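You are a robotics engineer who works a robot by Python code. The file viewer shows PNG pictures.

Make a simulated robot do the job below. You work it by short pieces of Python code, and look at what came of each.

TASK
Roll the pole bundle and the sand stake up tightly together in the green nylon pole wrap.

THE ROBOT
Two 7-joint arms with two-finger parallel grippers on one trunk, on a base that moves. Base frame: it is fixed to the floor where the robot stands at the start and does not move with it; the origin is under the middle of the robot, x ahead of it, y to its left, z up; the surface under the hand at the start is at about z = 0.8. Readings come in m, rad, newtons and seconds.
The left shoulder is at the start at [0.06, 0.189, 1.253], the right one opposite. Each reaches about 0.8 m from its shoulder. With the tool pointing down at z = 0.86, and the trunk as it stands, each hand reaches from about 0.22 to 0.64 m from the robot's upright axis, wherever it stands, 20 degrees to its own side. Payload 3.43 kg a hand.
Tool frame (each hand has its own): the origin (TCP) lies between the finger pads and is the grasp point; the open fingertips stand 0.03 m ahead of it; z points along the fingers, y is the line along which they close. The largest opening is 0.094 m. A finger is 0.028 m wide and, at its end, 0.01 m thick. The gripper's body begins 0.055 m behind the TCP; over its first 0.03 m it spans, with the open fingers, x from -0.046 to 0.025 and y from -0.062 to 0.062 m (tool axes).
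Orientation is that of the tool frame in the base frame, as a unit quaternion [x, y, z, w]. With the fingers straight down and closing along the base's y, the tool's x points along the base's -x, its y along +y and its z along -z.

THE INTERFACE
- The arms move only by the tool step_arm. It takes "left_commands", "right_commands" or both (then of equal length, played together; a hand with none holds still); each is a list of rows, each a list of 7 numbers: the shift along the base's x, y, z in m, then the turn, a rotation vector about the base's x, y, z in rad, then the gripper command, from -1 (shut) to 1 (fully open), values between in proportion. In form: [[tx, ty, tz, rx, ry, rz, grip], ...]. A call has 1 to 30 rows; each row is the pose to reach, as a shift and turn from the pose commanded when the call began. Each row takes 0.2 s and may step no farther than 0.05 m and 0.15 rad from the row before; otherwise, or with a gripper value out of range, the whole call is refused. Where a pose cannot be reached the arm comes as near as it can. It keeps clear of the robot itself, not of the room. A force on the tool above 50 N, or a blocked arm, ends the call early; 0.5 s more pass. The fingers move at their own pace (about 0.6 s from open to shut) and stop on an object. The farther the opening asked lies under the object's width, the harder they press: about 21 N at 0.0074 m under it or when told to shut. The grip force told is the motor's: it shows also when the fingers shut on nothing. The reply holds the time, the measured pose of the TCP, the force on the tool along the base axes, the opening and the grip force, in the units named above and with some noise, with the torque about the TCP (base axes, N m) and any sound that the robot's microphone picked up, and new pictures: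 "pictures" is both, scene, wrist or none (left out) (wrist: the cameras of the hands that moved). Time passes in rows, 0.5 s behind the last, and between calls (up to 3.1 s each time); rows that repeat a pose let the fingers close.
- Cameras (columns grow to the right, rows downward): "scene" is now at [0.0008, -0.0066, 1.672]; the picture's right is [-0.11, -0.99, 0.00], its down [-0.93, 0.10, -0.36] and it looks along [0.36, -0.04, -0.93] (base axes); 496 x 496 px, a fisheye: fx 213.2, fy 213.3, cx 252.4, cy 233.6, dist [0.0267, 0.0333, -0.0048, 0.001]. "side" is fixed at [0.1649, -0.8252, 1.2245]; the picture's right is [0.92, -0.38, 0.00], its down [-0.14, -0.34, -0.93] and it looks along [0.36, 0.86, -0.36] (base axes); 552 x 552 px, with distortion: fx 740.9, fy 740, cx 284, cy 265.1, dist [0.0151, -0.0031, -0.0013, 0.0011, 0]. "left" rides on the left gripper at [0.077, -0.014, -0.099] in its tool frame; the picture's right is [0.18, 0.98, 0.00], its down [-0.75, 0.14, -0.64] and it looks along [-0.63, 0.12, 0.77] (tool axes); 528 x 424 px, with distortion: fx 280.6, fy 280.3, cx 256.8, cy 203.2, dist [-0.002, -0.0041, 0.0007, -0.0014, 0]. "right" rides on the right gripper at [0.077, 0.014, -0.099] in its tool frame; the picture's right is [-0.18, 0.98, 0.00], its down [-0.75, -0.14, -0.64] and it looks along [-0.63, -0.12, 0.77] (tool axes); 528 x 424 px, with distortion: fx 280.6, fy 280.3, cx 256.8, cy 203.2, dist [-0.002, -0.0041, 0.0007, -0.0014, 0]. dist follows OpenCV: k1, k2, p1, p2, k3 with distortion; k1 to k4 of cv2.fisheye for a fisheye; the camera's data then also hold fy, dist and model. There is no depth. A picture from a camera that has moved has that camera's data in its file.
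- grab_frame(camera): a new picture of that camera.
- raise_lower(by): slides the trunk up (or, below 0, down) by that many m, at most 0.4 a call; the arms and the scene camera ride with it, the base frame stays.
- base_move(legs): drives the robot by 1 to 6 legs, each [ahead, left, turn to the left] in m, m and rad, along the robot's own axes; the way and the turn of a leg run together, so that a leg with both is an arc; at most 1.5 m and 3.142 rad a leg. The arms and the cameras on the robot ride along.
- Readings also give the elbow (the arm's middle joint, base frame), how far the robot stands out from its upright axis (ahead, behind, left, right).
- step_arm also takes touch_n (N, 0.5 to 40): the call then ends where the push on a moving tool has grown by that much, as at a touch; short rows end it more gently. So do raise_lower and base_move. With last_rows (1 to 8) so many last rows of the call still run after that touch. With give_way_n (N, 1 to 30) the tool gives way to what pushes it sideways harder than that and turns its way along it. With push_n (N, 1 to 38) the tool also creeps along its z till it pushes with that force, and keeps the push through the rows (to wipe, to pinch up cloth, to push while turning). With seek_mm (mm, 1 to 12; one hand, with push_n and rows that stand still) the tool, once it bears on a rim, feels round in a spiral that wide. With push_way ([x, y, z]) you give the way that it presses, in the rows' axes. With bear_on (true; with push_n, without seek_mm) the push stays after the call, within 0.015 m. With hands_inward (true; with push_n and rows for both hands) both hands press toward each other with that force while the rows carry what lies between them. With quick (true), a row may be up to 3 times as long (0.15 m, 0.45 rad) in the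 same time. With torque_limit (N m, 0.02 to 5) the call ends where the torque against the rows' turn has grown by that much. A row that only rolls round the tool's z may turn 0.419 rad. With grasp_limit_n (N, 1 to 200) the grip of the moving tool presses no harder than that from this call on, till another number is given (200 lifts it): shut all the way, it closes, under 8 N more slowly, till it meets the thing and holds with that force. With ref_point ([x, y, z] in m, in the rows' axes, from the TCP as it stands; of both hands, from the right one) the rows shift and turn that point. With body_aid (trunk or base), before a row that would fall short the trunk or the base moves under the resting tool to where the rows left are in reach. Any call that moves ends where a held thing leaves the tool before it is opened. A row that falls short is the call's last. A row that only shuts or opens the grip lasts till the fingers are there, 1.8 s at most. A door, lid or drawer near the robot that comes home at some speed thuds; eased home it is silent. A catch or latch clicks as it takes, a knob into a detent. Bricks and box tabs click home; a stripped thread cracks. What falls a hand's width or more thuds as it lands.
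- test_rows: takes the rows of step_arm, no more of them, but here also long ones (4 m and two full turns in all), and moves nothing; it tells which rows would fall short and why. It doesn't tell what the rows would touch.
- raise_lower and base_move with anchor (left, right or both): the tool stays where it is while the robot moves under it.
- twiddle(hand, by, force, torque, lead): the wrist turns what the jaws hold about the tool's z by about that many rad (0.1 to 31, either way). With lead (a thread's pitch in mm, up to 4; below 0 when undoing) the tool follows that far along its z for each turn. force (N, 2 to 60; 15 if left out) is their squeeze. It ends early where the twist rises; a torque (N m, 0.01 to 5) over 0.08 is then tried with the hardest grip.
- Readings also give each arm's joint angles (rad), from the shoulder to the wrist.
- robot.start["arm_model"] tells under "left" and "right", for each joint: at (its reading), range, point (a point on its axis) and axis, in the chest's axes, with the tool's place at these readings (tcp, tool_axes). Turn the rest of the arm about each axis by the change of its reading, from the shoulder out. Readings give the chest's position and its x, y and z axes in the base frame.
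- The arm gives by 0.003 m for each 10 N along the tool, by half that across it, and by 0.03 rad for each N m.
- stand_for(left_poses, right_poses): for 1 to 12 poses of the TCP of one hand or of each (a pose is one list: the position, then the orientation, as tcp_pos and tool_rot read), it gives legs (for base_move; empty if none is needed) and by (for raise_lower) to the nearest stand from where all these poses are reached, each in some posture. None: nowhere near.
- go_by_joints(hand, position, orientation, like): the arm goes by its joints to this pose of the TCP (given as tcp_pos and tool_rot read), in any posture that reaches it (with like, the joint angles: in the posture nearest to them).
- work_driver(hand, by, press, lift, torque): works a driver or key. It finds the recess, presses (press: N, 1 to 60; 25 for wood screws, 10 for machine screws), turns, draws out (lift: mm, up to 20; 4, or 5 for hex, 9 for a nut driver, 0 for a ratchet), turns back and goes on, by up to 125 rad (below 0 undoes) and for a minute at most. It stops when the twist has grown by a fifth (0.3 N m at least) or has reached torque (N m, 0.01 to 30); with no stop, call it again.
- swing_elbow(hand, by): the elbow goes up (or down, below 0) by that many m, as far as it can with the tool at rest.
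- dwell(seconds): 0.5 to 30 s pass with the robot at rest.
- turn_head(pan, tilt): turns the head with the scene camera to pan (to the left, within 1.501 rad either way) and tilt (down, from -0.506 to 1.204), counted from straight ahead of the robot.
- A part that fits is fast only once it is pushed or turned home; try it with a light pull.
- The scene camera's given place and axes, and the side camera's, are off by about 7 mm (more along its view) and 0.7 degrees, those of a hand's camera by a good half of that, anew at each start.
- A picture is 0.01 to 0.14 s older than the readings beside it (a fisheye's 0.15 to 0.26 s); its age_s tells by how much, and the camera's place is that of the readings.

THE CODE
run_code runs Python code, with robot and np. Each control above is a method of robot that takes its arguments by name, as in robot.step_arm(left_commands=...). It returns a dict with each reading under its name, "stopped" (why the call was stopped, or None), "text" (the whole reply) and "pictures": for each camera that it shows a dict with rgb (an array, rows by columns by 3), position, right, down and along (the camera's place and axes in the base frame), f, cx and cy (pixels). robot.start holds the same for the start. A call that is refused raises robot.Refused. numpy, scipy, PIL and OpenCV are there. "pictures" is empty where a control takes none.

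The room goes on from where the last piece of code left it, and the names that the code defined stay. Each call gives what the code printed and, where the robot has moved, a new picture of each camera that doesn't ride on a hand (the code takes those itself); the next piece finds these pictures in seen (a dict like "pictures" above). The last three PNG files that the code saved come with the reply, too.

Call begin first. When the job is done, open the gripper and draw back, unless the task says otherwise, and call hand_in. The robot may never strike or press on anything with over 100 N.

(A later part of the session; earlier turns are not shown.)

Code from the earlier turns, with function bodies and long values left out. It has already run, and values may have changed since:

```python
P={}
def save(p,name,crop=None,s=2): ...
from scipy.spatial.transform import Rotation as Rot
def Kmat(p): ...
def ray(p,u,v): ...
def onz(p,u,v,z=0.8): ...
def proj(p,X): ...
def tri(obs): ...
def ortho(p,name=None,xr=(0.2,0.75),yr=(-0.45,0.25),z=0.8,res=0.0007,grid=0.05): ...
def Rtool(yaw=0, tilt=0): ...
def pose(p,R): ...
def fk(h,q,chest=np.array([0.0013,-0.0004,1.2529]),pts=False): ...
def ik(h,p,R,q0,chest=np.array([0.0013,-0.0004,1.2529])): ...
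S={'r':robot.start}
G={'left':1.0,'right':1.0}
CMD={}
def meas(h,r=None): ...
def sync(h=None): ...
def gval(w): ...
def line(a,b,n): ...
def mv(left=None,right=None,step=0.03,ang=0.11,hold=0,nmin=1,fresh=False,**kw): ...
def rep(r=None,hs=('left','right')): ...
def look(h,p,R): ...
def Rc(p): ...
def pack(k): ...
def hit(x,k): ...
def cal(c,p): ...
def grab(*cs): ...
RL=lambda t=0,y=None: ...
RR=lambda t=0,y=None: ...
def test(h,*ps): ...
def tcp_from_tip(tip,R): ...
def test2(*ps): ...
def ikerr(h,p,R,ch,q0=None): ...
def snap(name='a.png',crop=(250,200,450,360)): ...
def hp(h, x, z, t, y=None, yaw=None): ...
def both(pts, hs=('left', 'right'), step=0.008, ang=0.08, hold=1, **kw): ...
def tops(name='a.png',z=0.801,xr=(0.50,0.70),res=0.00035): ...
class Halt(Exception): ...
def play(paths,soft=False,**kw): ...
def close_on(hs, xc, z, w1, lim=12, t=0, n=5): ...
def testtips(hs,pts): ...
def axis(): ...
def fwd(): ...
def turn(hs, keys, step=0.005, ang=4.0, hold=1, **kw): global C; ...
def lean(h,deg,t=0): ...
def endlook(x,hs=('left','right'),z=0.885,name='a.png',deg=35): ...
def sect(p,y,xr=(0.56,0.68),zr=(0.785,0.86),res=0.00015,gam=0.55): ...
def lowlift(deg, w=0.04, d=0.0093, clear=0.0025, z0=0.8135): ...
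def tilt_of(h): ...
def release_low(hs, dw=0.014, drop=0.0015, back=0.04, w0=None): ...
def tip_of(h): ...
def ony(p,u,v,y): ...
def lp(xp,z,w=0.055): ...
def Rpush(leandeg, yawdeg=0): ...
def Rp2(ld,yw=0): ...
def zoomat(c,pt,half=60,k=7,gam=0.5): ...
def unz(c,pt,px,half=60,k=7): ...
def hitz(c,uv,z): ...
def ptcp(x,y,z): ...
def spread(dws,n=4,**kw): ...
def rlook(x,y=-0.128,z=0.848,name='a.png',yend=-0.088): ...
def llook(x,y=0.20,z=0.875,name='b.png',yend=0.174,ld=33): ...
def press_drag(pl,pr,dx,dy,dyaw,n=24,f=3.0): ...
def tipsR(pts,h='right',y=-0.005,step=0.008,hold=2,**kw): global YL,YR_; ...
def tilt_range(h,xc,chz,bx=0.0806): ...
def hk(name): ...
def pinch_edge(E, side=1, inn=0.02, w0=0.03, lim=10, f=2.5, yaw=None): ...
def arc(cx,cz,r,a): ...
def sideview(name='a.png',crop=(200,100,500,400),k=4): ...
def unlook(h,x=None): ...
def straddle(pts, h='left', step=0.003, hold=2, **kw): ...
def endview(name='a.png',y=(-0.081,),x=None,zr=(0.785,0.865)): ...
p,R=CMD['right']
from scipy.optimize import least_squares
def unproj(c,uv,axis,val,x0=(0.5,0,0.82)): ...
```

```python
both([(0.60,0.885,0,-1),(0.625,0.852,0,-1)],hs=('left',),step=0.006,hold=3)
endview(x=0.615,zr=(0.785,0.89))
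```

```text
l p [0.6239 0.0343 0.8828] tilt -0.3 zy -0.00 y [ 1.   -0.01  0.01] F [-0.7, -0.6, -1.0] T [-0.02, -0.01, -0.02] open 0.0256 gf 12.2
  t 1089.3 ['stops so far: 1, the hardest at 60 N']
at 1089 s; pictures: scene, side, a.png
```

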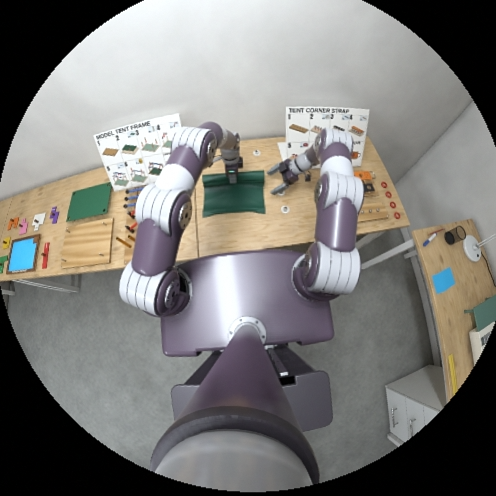

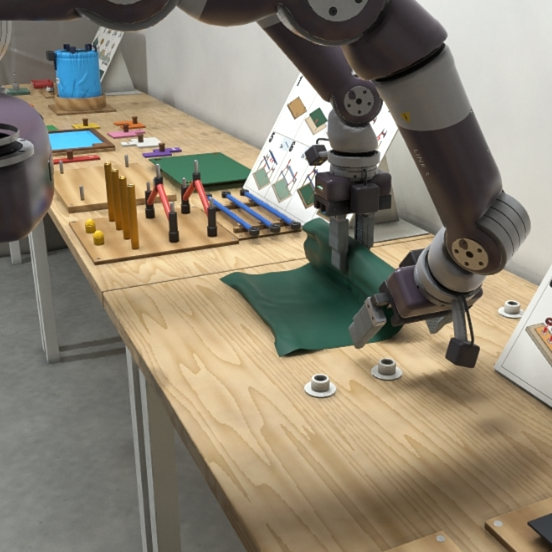

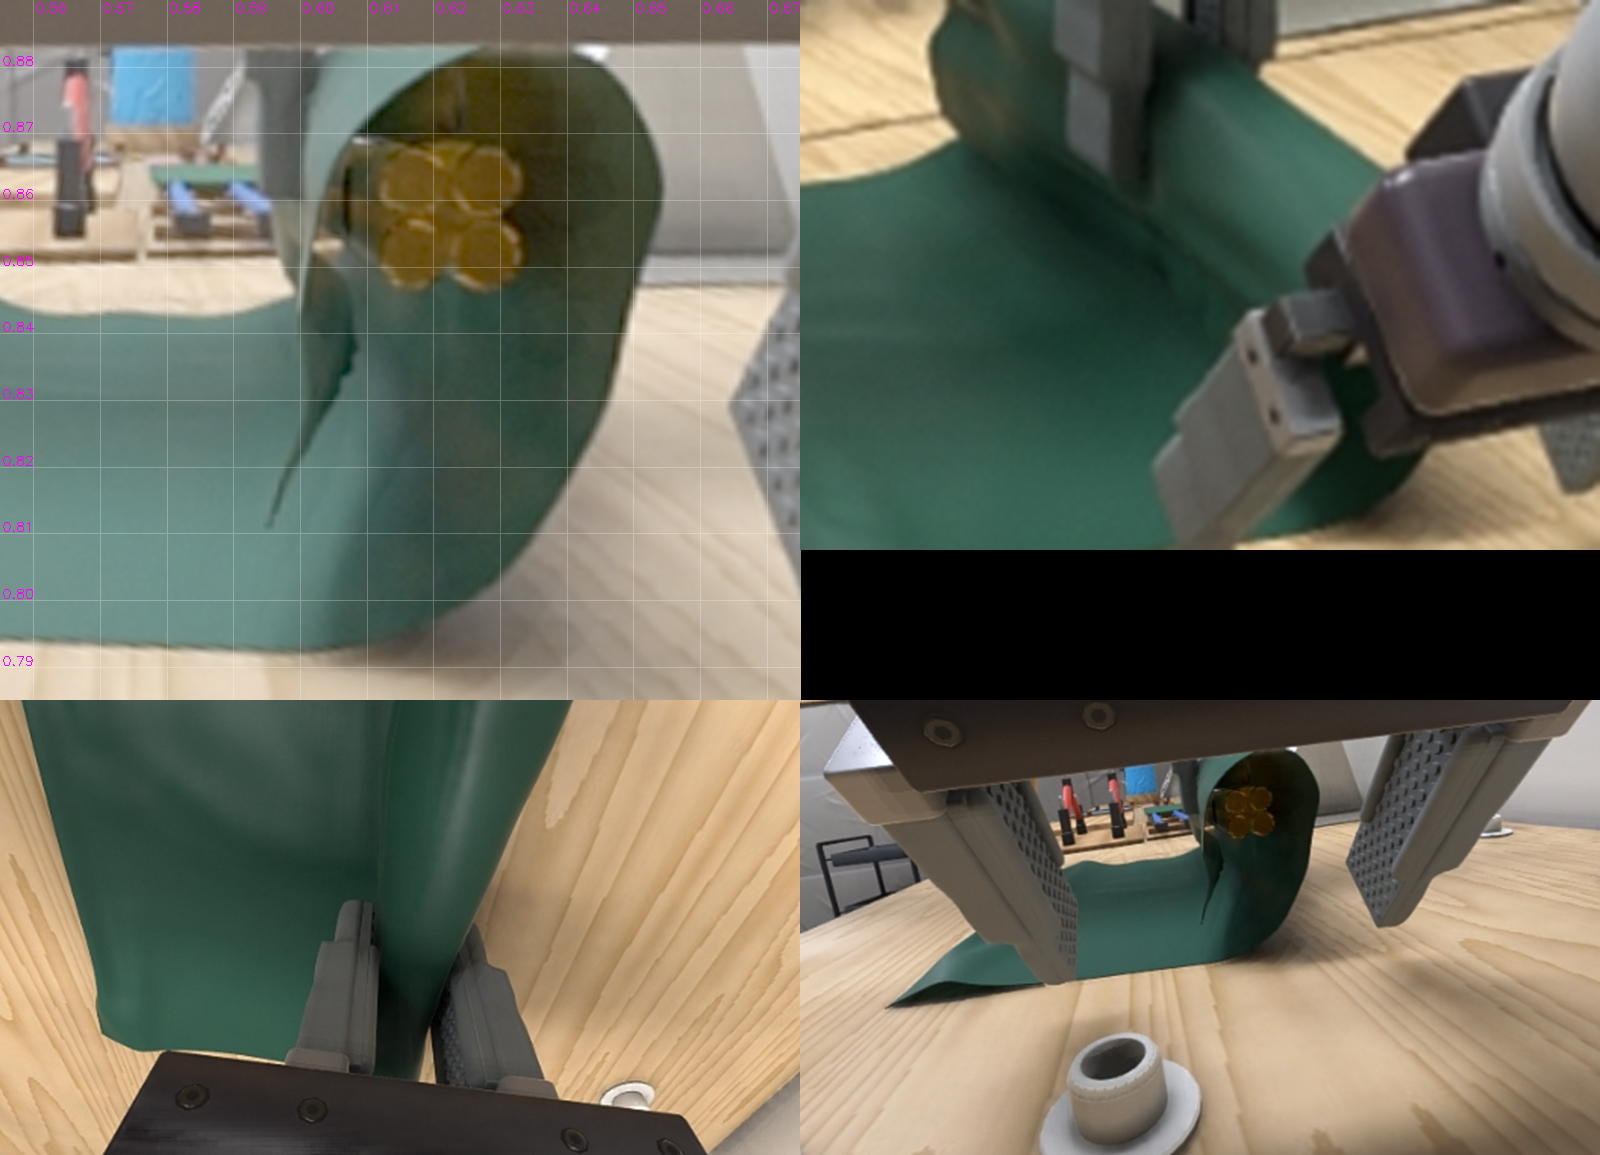

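```python
both([(0.63,0.846,0,-1),(0.629,0.834,0,-1),(0.61,0.828,0,-1)],hs=('left',),step=0.003,hold=2)
endview(x=0.61,zr=(0.785,0.875))
```

```text
l p [0.6102 0.0328 0.8585] tilt -0.4 zy -0.00 y [ 1.   -0.01  0.01] F [0.1, 0.6, -1.0] T [0.02, 0.0, -0.06] open 0.0256 gf 12.8
  t 1092.8 ['stops so far: 1, the hardest at 60 N']
at 1093 s; pictures: scene, side, a.png
```

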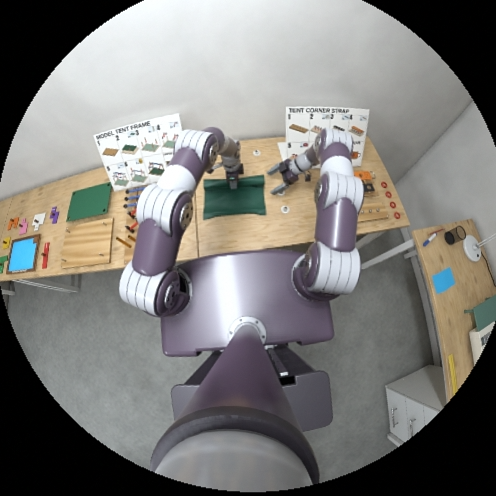

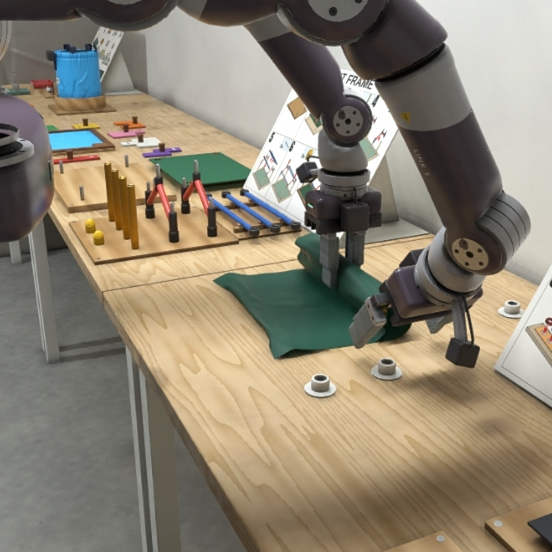

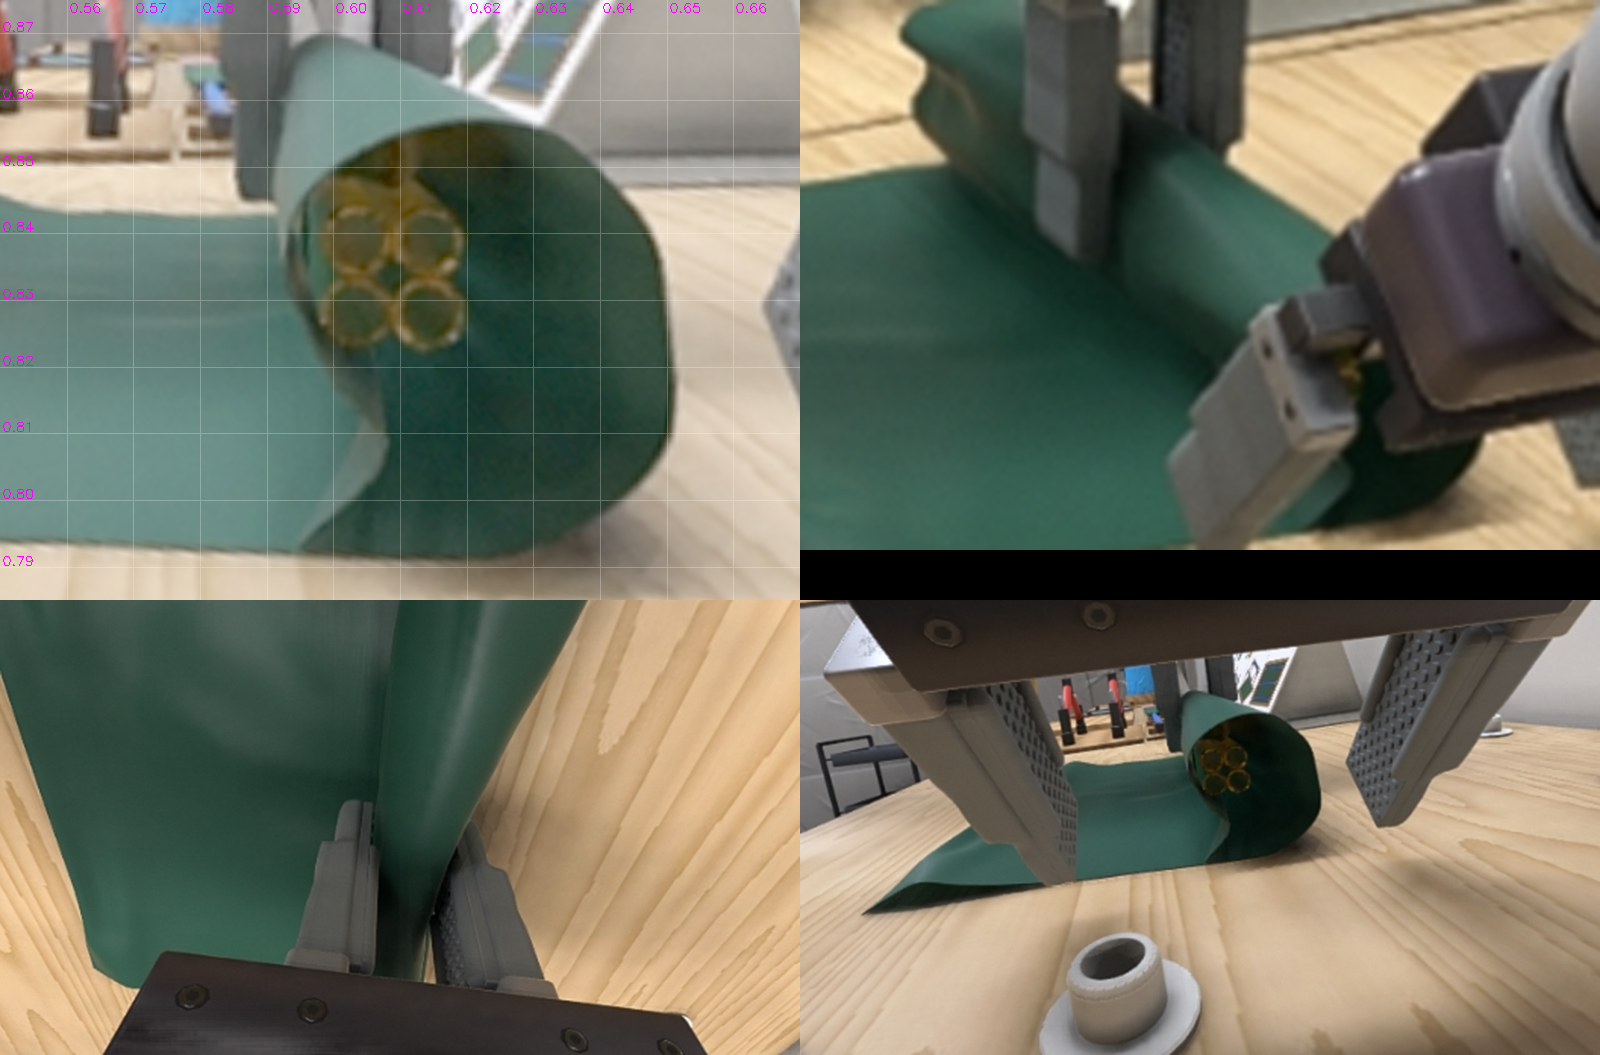

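```python
both([(0.592,0.825,0,-1)],hs=('left',),step=0.003,hold=2)
endview(x=0.605,zr=(0.785,0.875))
```

```text
l p [0.5916 0.0334 0.856 ] tilt -0.3 zy -0.00 y [ 1.   -0.01  0.01] F [-0.6, -0.4, -0.3] T [0.02, -0.01, 0.02] open 0.0256 gf 12.2
  t 1094.7 ['stops so far: 1, the hardest at 60 N']
at 1095 s; pictures: scene, side, a.png
```

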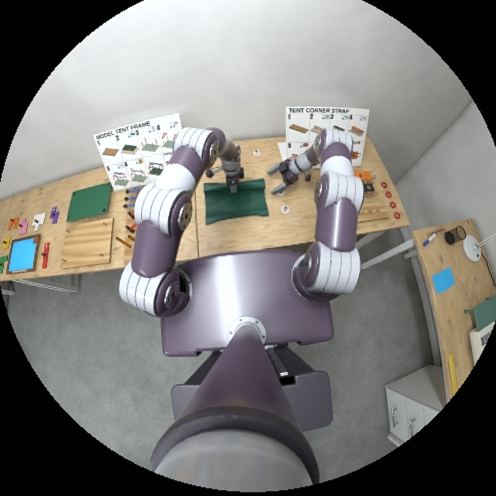

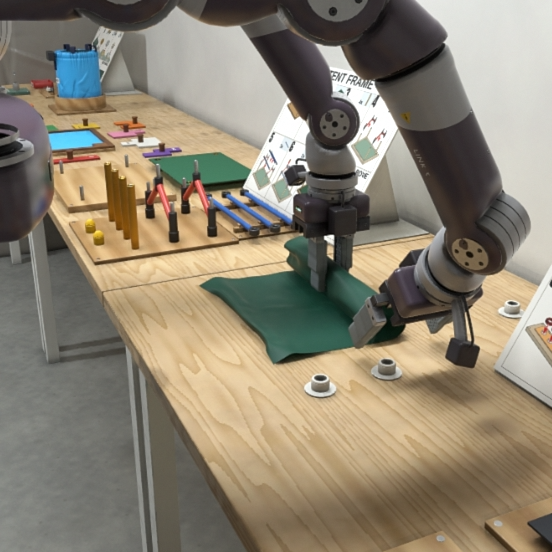

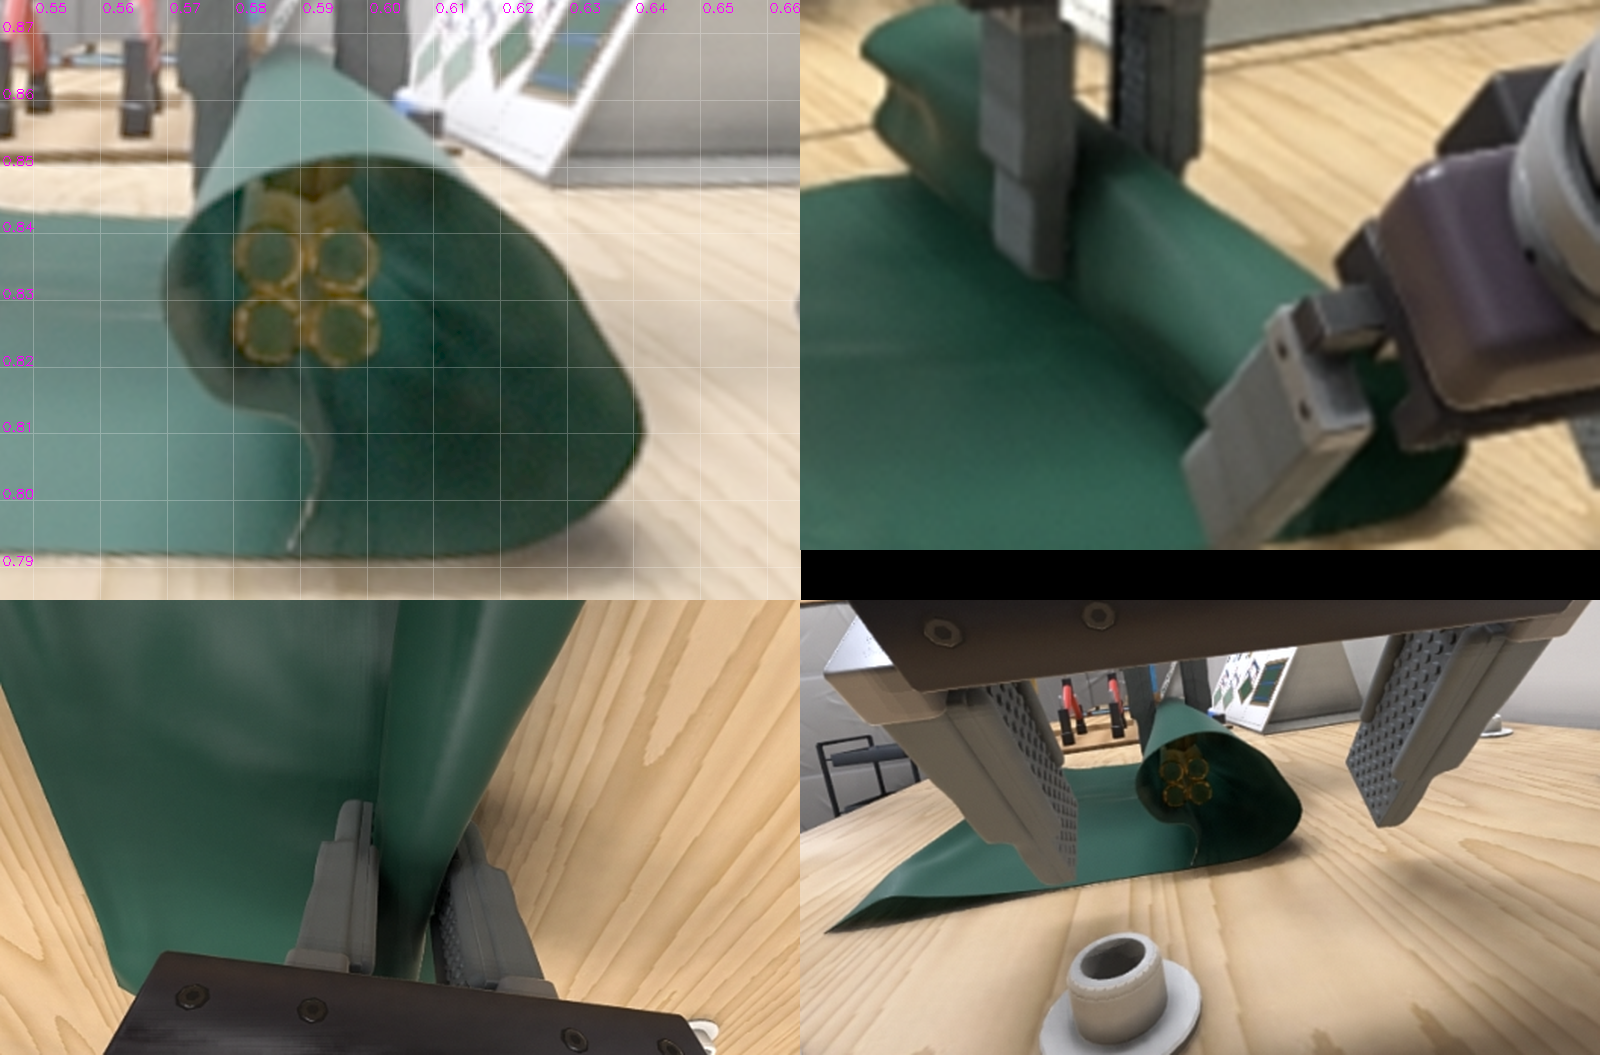

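```python
both([(0.573,0.824,0,-1)],hs=('left',),step=0.003,hold=2)
endview(x=0.59,zr=(0.785,0.875))
```

```text
l p [0.5723 0.0342 0.8543] tilt -0.3 zy -0.00 y [ 1.   -0.01  0.01] F [0.3, -0.2, -0.8] T [0.01, 0.01, -0.02] open 0.0256 gf 12.8
  t 1096.7 ['stops so far: 1, the hardest at 60 N']
at 1097 s; pictures: scene, side, a.png
```

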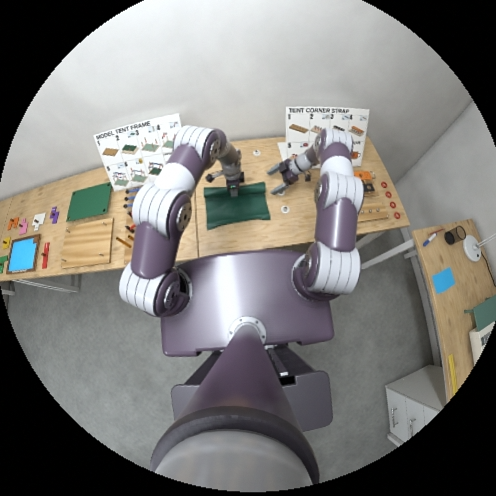

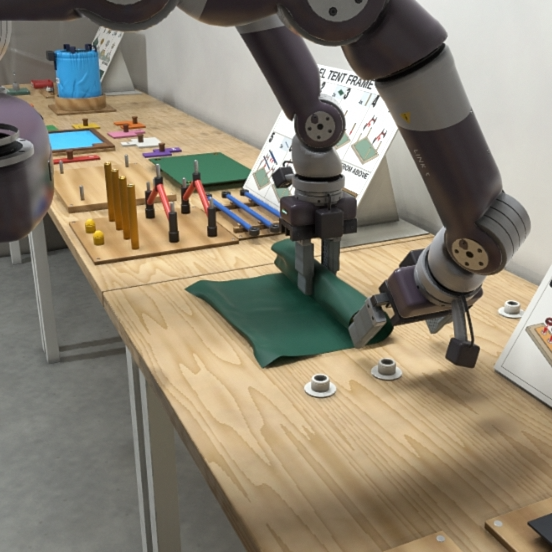

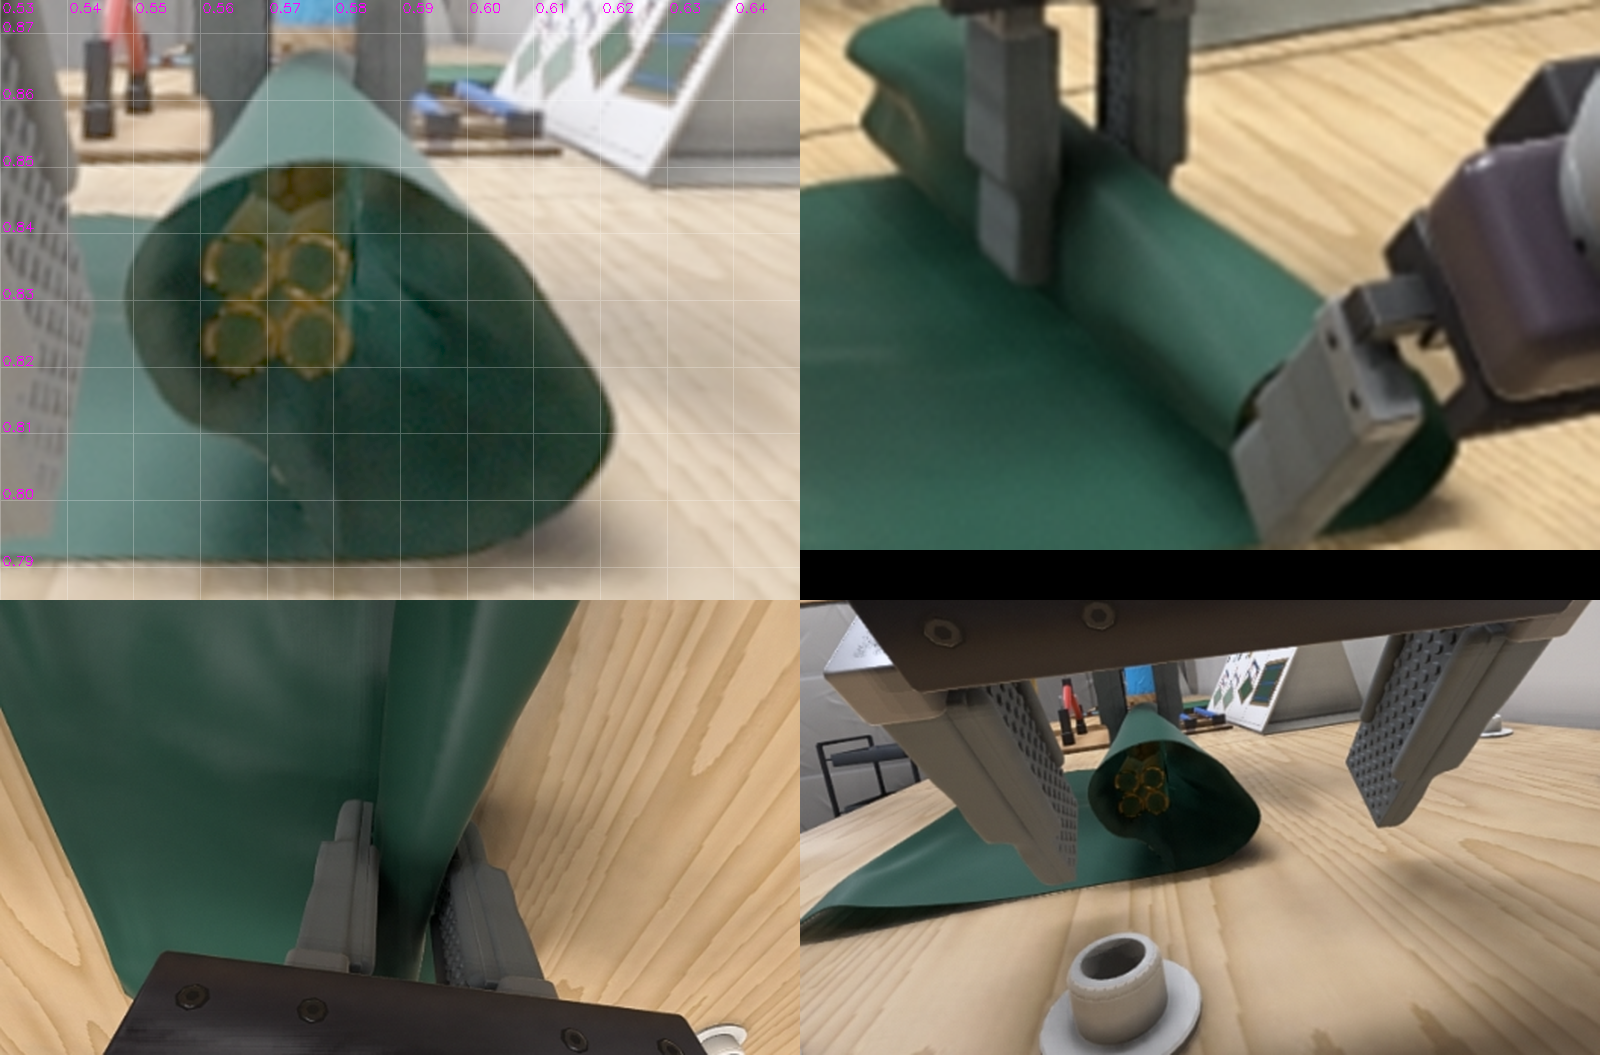

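```python
both([(0.562,0.8115,0,-1)],hs=('left',),step=0.002,hold=2)
endview(x=0.58,zr=(0.785,0.865))
```

```text
l p [0.5629 0.0325 0.8419] tilt -0.4 zy -0.00 y [ 1.   -0.01  0.01] F [0.8, 0.5, -0.4] T [-0.03, -0.05, 0.01] open 0.0256 gf 11.9
  t 1099.2 ['stops so far: 1, the hardest at 60 N']
at 1099 s; pictures: scene, side, a.png
```

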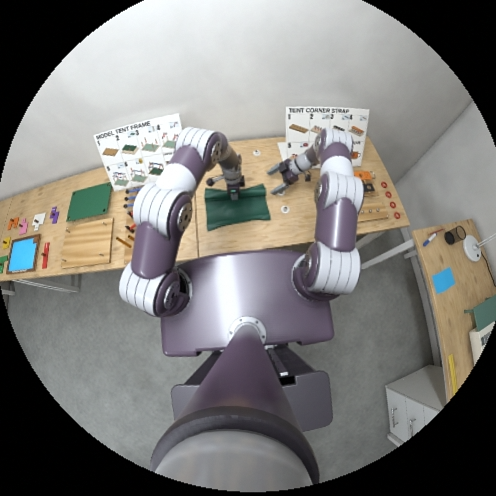

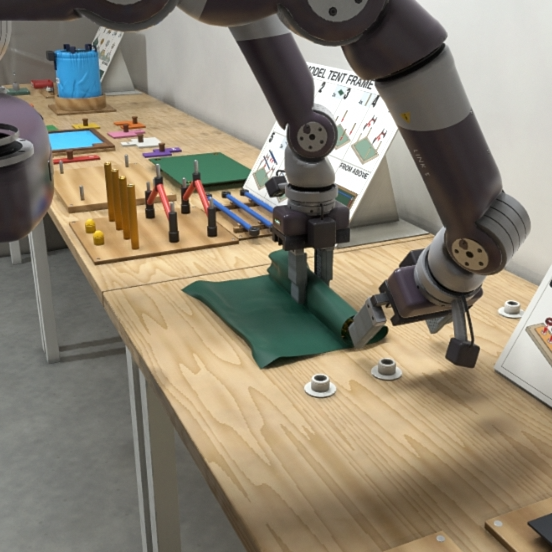

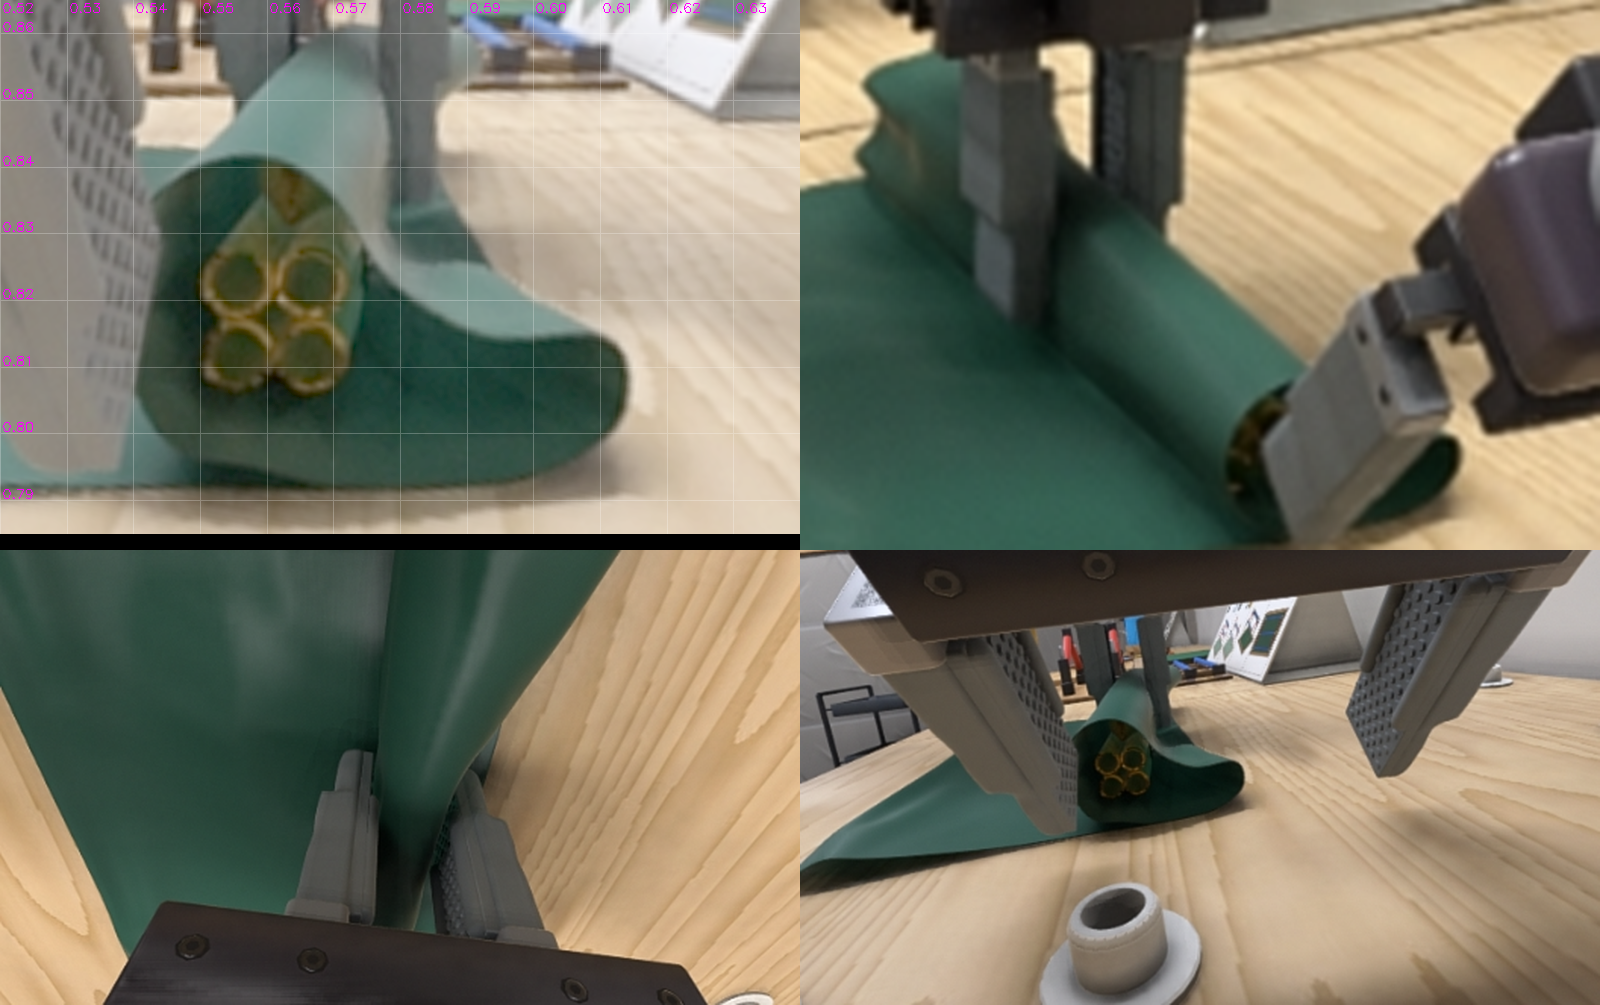

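```python
both([(0.60,0.8105,0,-1)],hs=('left',),step=0.003,hold=2)
endview(x=0.605,zr=(0.785,0.865))
```

```text
l p [0.6009 0.0337 0.8408] tilt -0.3 zy -0.00 y [ 1.   -0.01  0.01] F [-0.2, -0.3, -0.5] T [-0.02, 0.01, 0.03] open 0.0256 gf 12.0
  t 1102.3 ['stops so far: 1, the hardest at 60 N']
at 1102 s; pictures: scene, side, a.png
```

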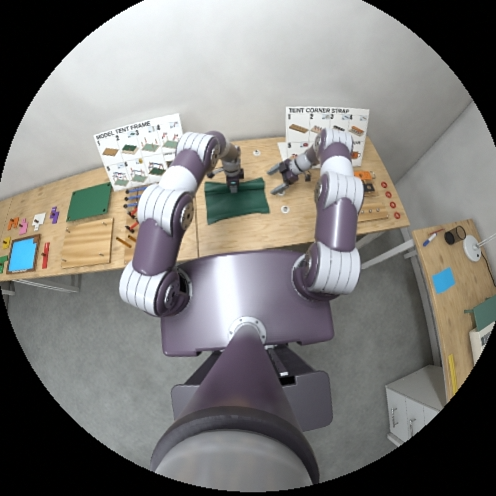

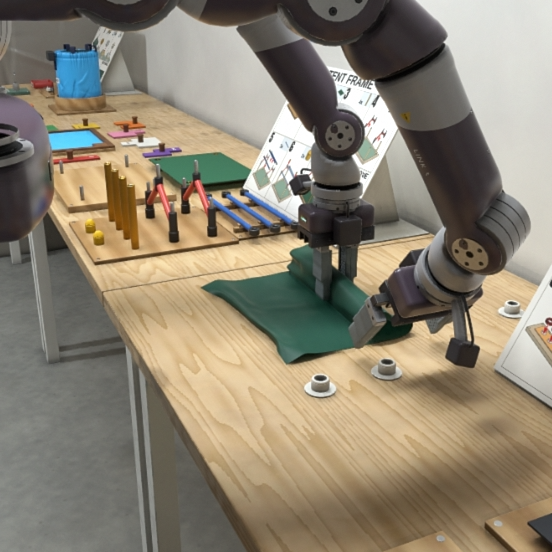

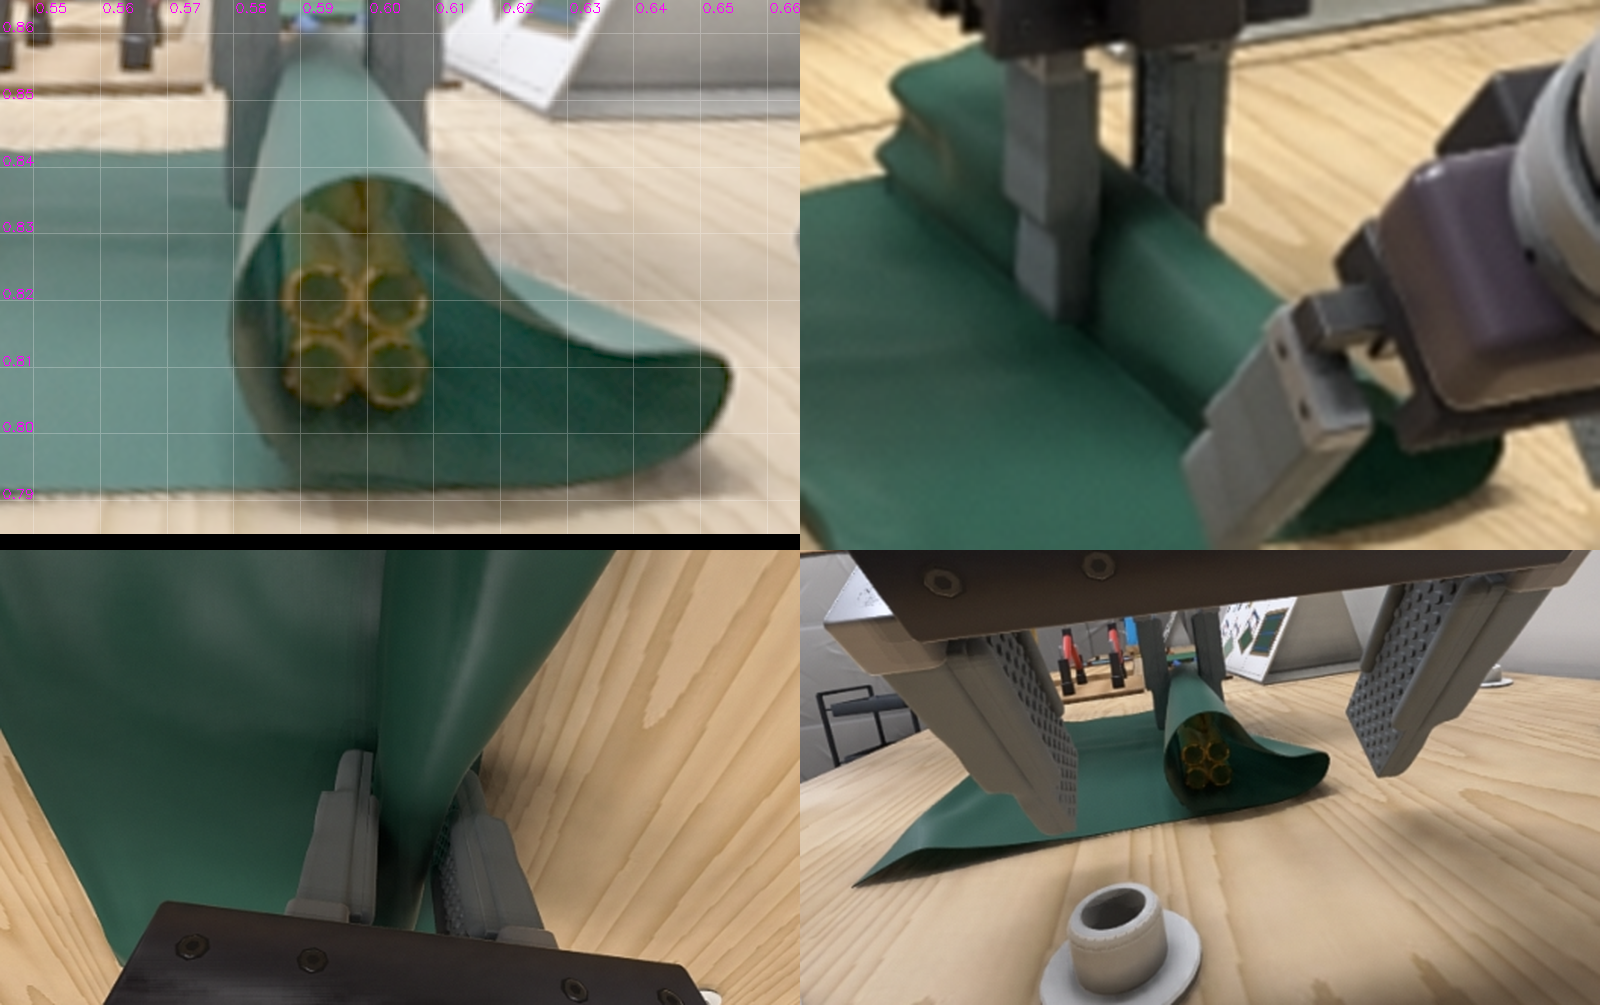

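```python
unlook('right')
mv(right=([0.47,-0.09,0.94],RR(0,0),gval(0.06)),step=0.02,verbose=False)
mv(right=([0.44,-0.045,0.93],RR(0,0),gval(0.06)),step=0.015,hold=3)
grab('right','left','side')
tops('a.png',xr=(0.38,0.60),res=0.0004)
sideview('b.png',crop=(170,170,450,400))
test('right',([0.44,0.0,0.90],RR(0,0)),([0.45,0.0,0.83],RR(0,0)),([0.45,0.03,0.83],RR(0,0)),([0.41,0.03,0.83],RR(0,0)))
```

```text
!! ended early/off 0.0228
r p [ 0.5981 -0.1478  0.9073] tilt -0.5 zy 0.66 y [-1.   -0.   -0.01] F [0.5, -1.0, 0.3] T [0.01, -0.04, 0.0] open 0.0941 gf 0.1
  t 1105.0 ['right hand out of reach, approached as far as the arm can: row 6 (row 6: joint 3, 6 at its end (1 is at the shoulder); short by 0.012 m and 0.017 rad)', 'stops so far: 1, the hardest at 60 N']
Traceback (most recent call last):
  File "code161", line 2, in <module>
    unlook('right')
    ~~~~~~^^^^^^^^^
  File "code146", line 3, in unlook
    p,R=CMD[h]; mv(**{h:([p[0],p[1],0.93],R,None)},step=0.012,verbose=False)
                ~~^^^^^^^^^^^^^^^^^^^^^^^^^^^^^^^^^^^^^^^^^^^^^^^^^^^^^^^^^^
  File "code5", line 48, in mv
    return play({h:line(A[h],B[h],n)+[B[h]]*hold for h in T},**kw)
  File "code29", line 6, in play
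    if not S['ok'] and not soft and not ('touch_n' in kw and r.get('stopped')): raise Halt('ended early')
                                                                                ^^^^^^^^^^^^^^^^^^^^^^^^^
Halt: ended early
at 1105 s; pictures: scene, side
```

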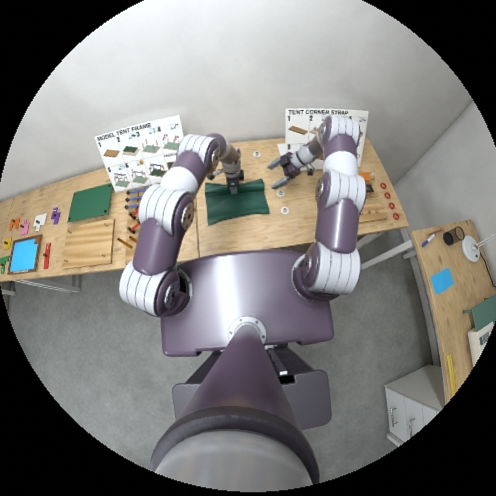

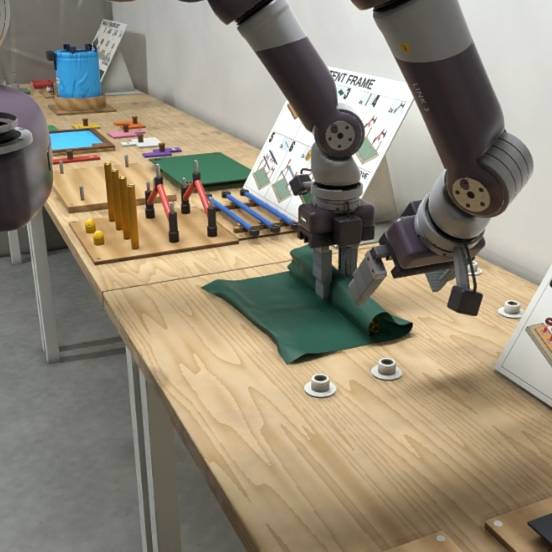

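```python
def recal(h,n=3):
    # set my bookkeeping to the mean measured pose at rest
    ps=[];Rs=[]
    for i in range(n):
        r=robot.step_arm(**{h+'_commands':[[0,0,0,0,0,0,float(G[h])]]*2},pictures='none'); S['r']=r; p,R=meas(h); ps.append(p);Rs.append(R)
    p=np.mean(ps,0); R=Rot.concatenate(Rs).mean(); print(h,'bookkeeping off by',(p-CMD[h][0]).round(4),np.degrees((R*CMD[h][1].inv()).as_rotvec()).round(2)); CMD[h]=(p,R)
try:
    mv(right=([0.57,-0.13,0.915],RR(0,0),1),step=0.015,ang=0.06,hold=2)
except Halt as e: print('halt')
recal('right',2)
```

```text
r p [ 0.5712 -0.1304  0.9145] tilt -0.3 zy 0.00 y [-1.    0.01 -0.01] F [0.2, -0.1, 0.9] T [-0.01, -0.01, -0.04] open 0.0941 gf 0.1
  t 1108.0 ['stops so far: 1, the hardest at 60 N']
right bookkeeping off by [ 0.0012 -0.0005 -0.0005] [ 0.2  -0.36 -0.32]
at 1109 s; pictures: scene, side
```

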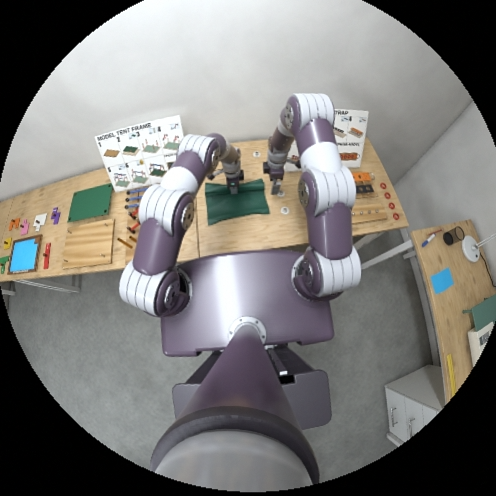

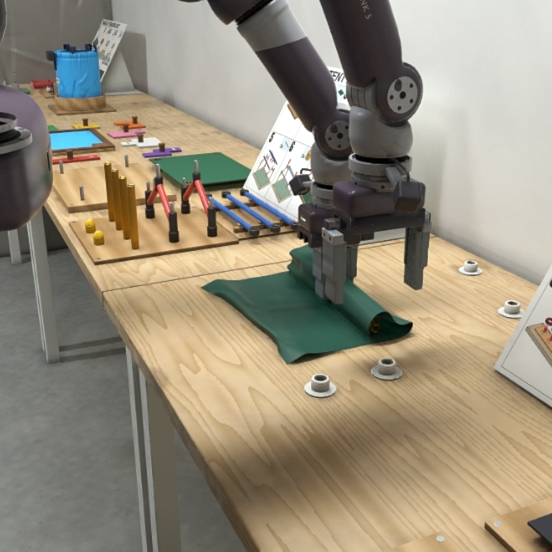

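```python
mv(right=([0.46,-0.10,0.925],RR(0,0),gval(0.06)),step=0.02,verbose=False)
mv(right=([0.44,-0.045,0.925],RR(0,0),gval(0.06)),step=0.015,hold=3)
grab('right','left','side')
tops('a.png',xr=(0.38,0.60),res=0.0004)
sideview('b.png',crop=(170,170,450,400))
test('right',([0.44,0.0,0.90],RR(0,0)),([0.45,0.0,0.83],RR(0,0)),([0.45,0.03,0.83],RR(0,0)),([0.41,0.03,0.83],RR(0,0)))
```

```text
r p [ 0.4392 -0.0427  0.9252] tilt -0.0 zy -0.00 y [-1.  0.  0.] F [0.0, -0.6, 0.4] T [0.02, -0.04, -0.02] open 0.0601 gf 0.0
  t 1116.6 ['stops so far: 1, the hardest at 60 N']
every row is in reach
at 1122 s; pictures: scene, side, a.png, b.png
```

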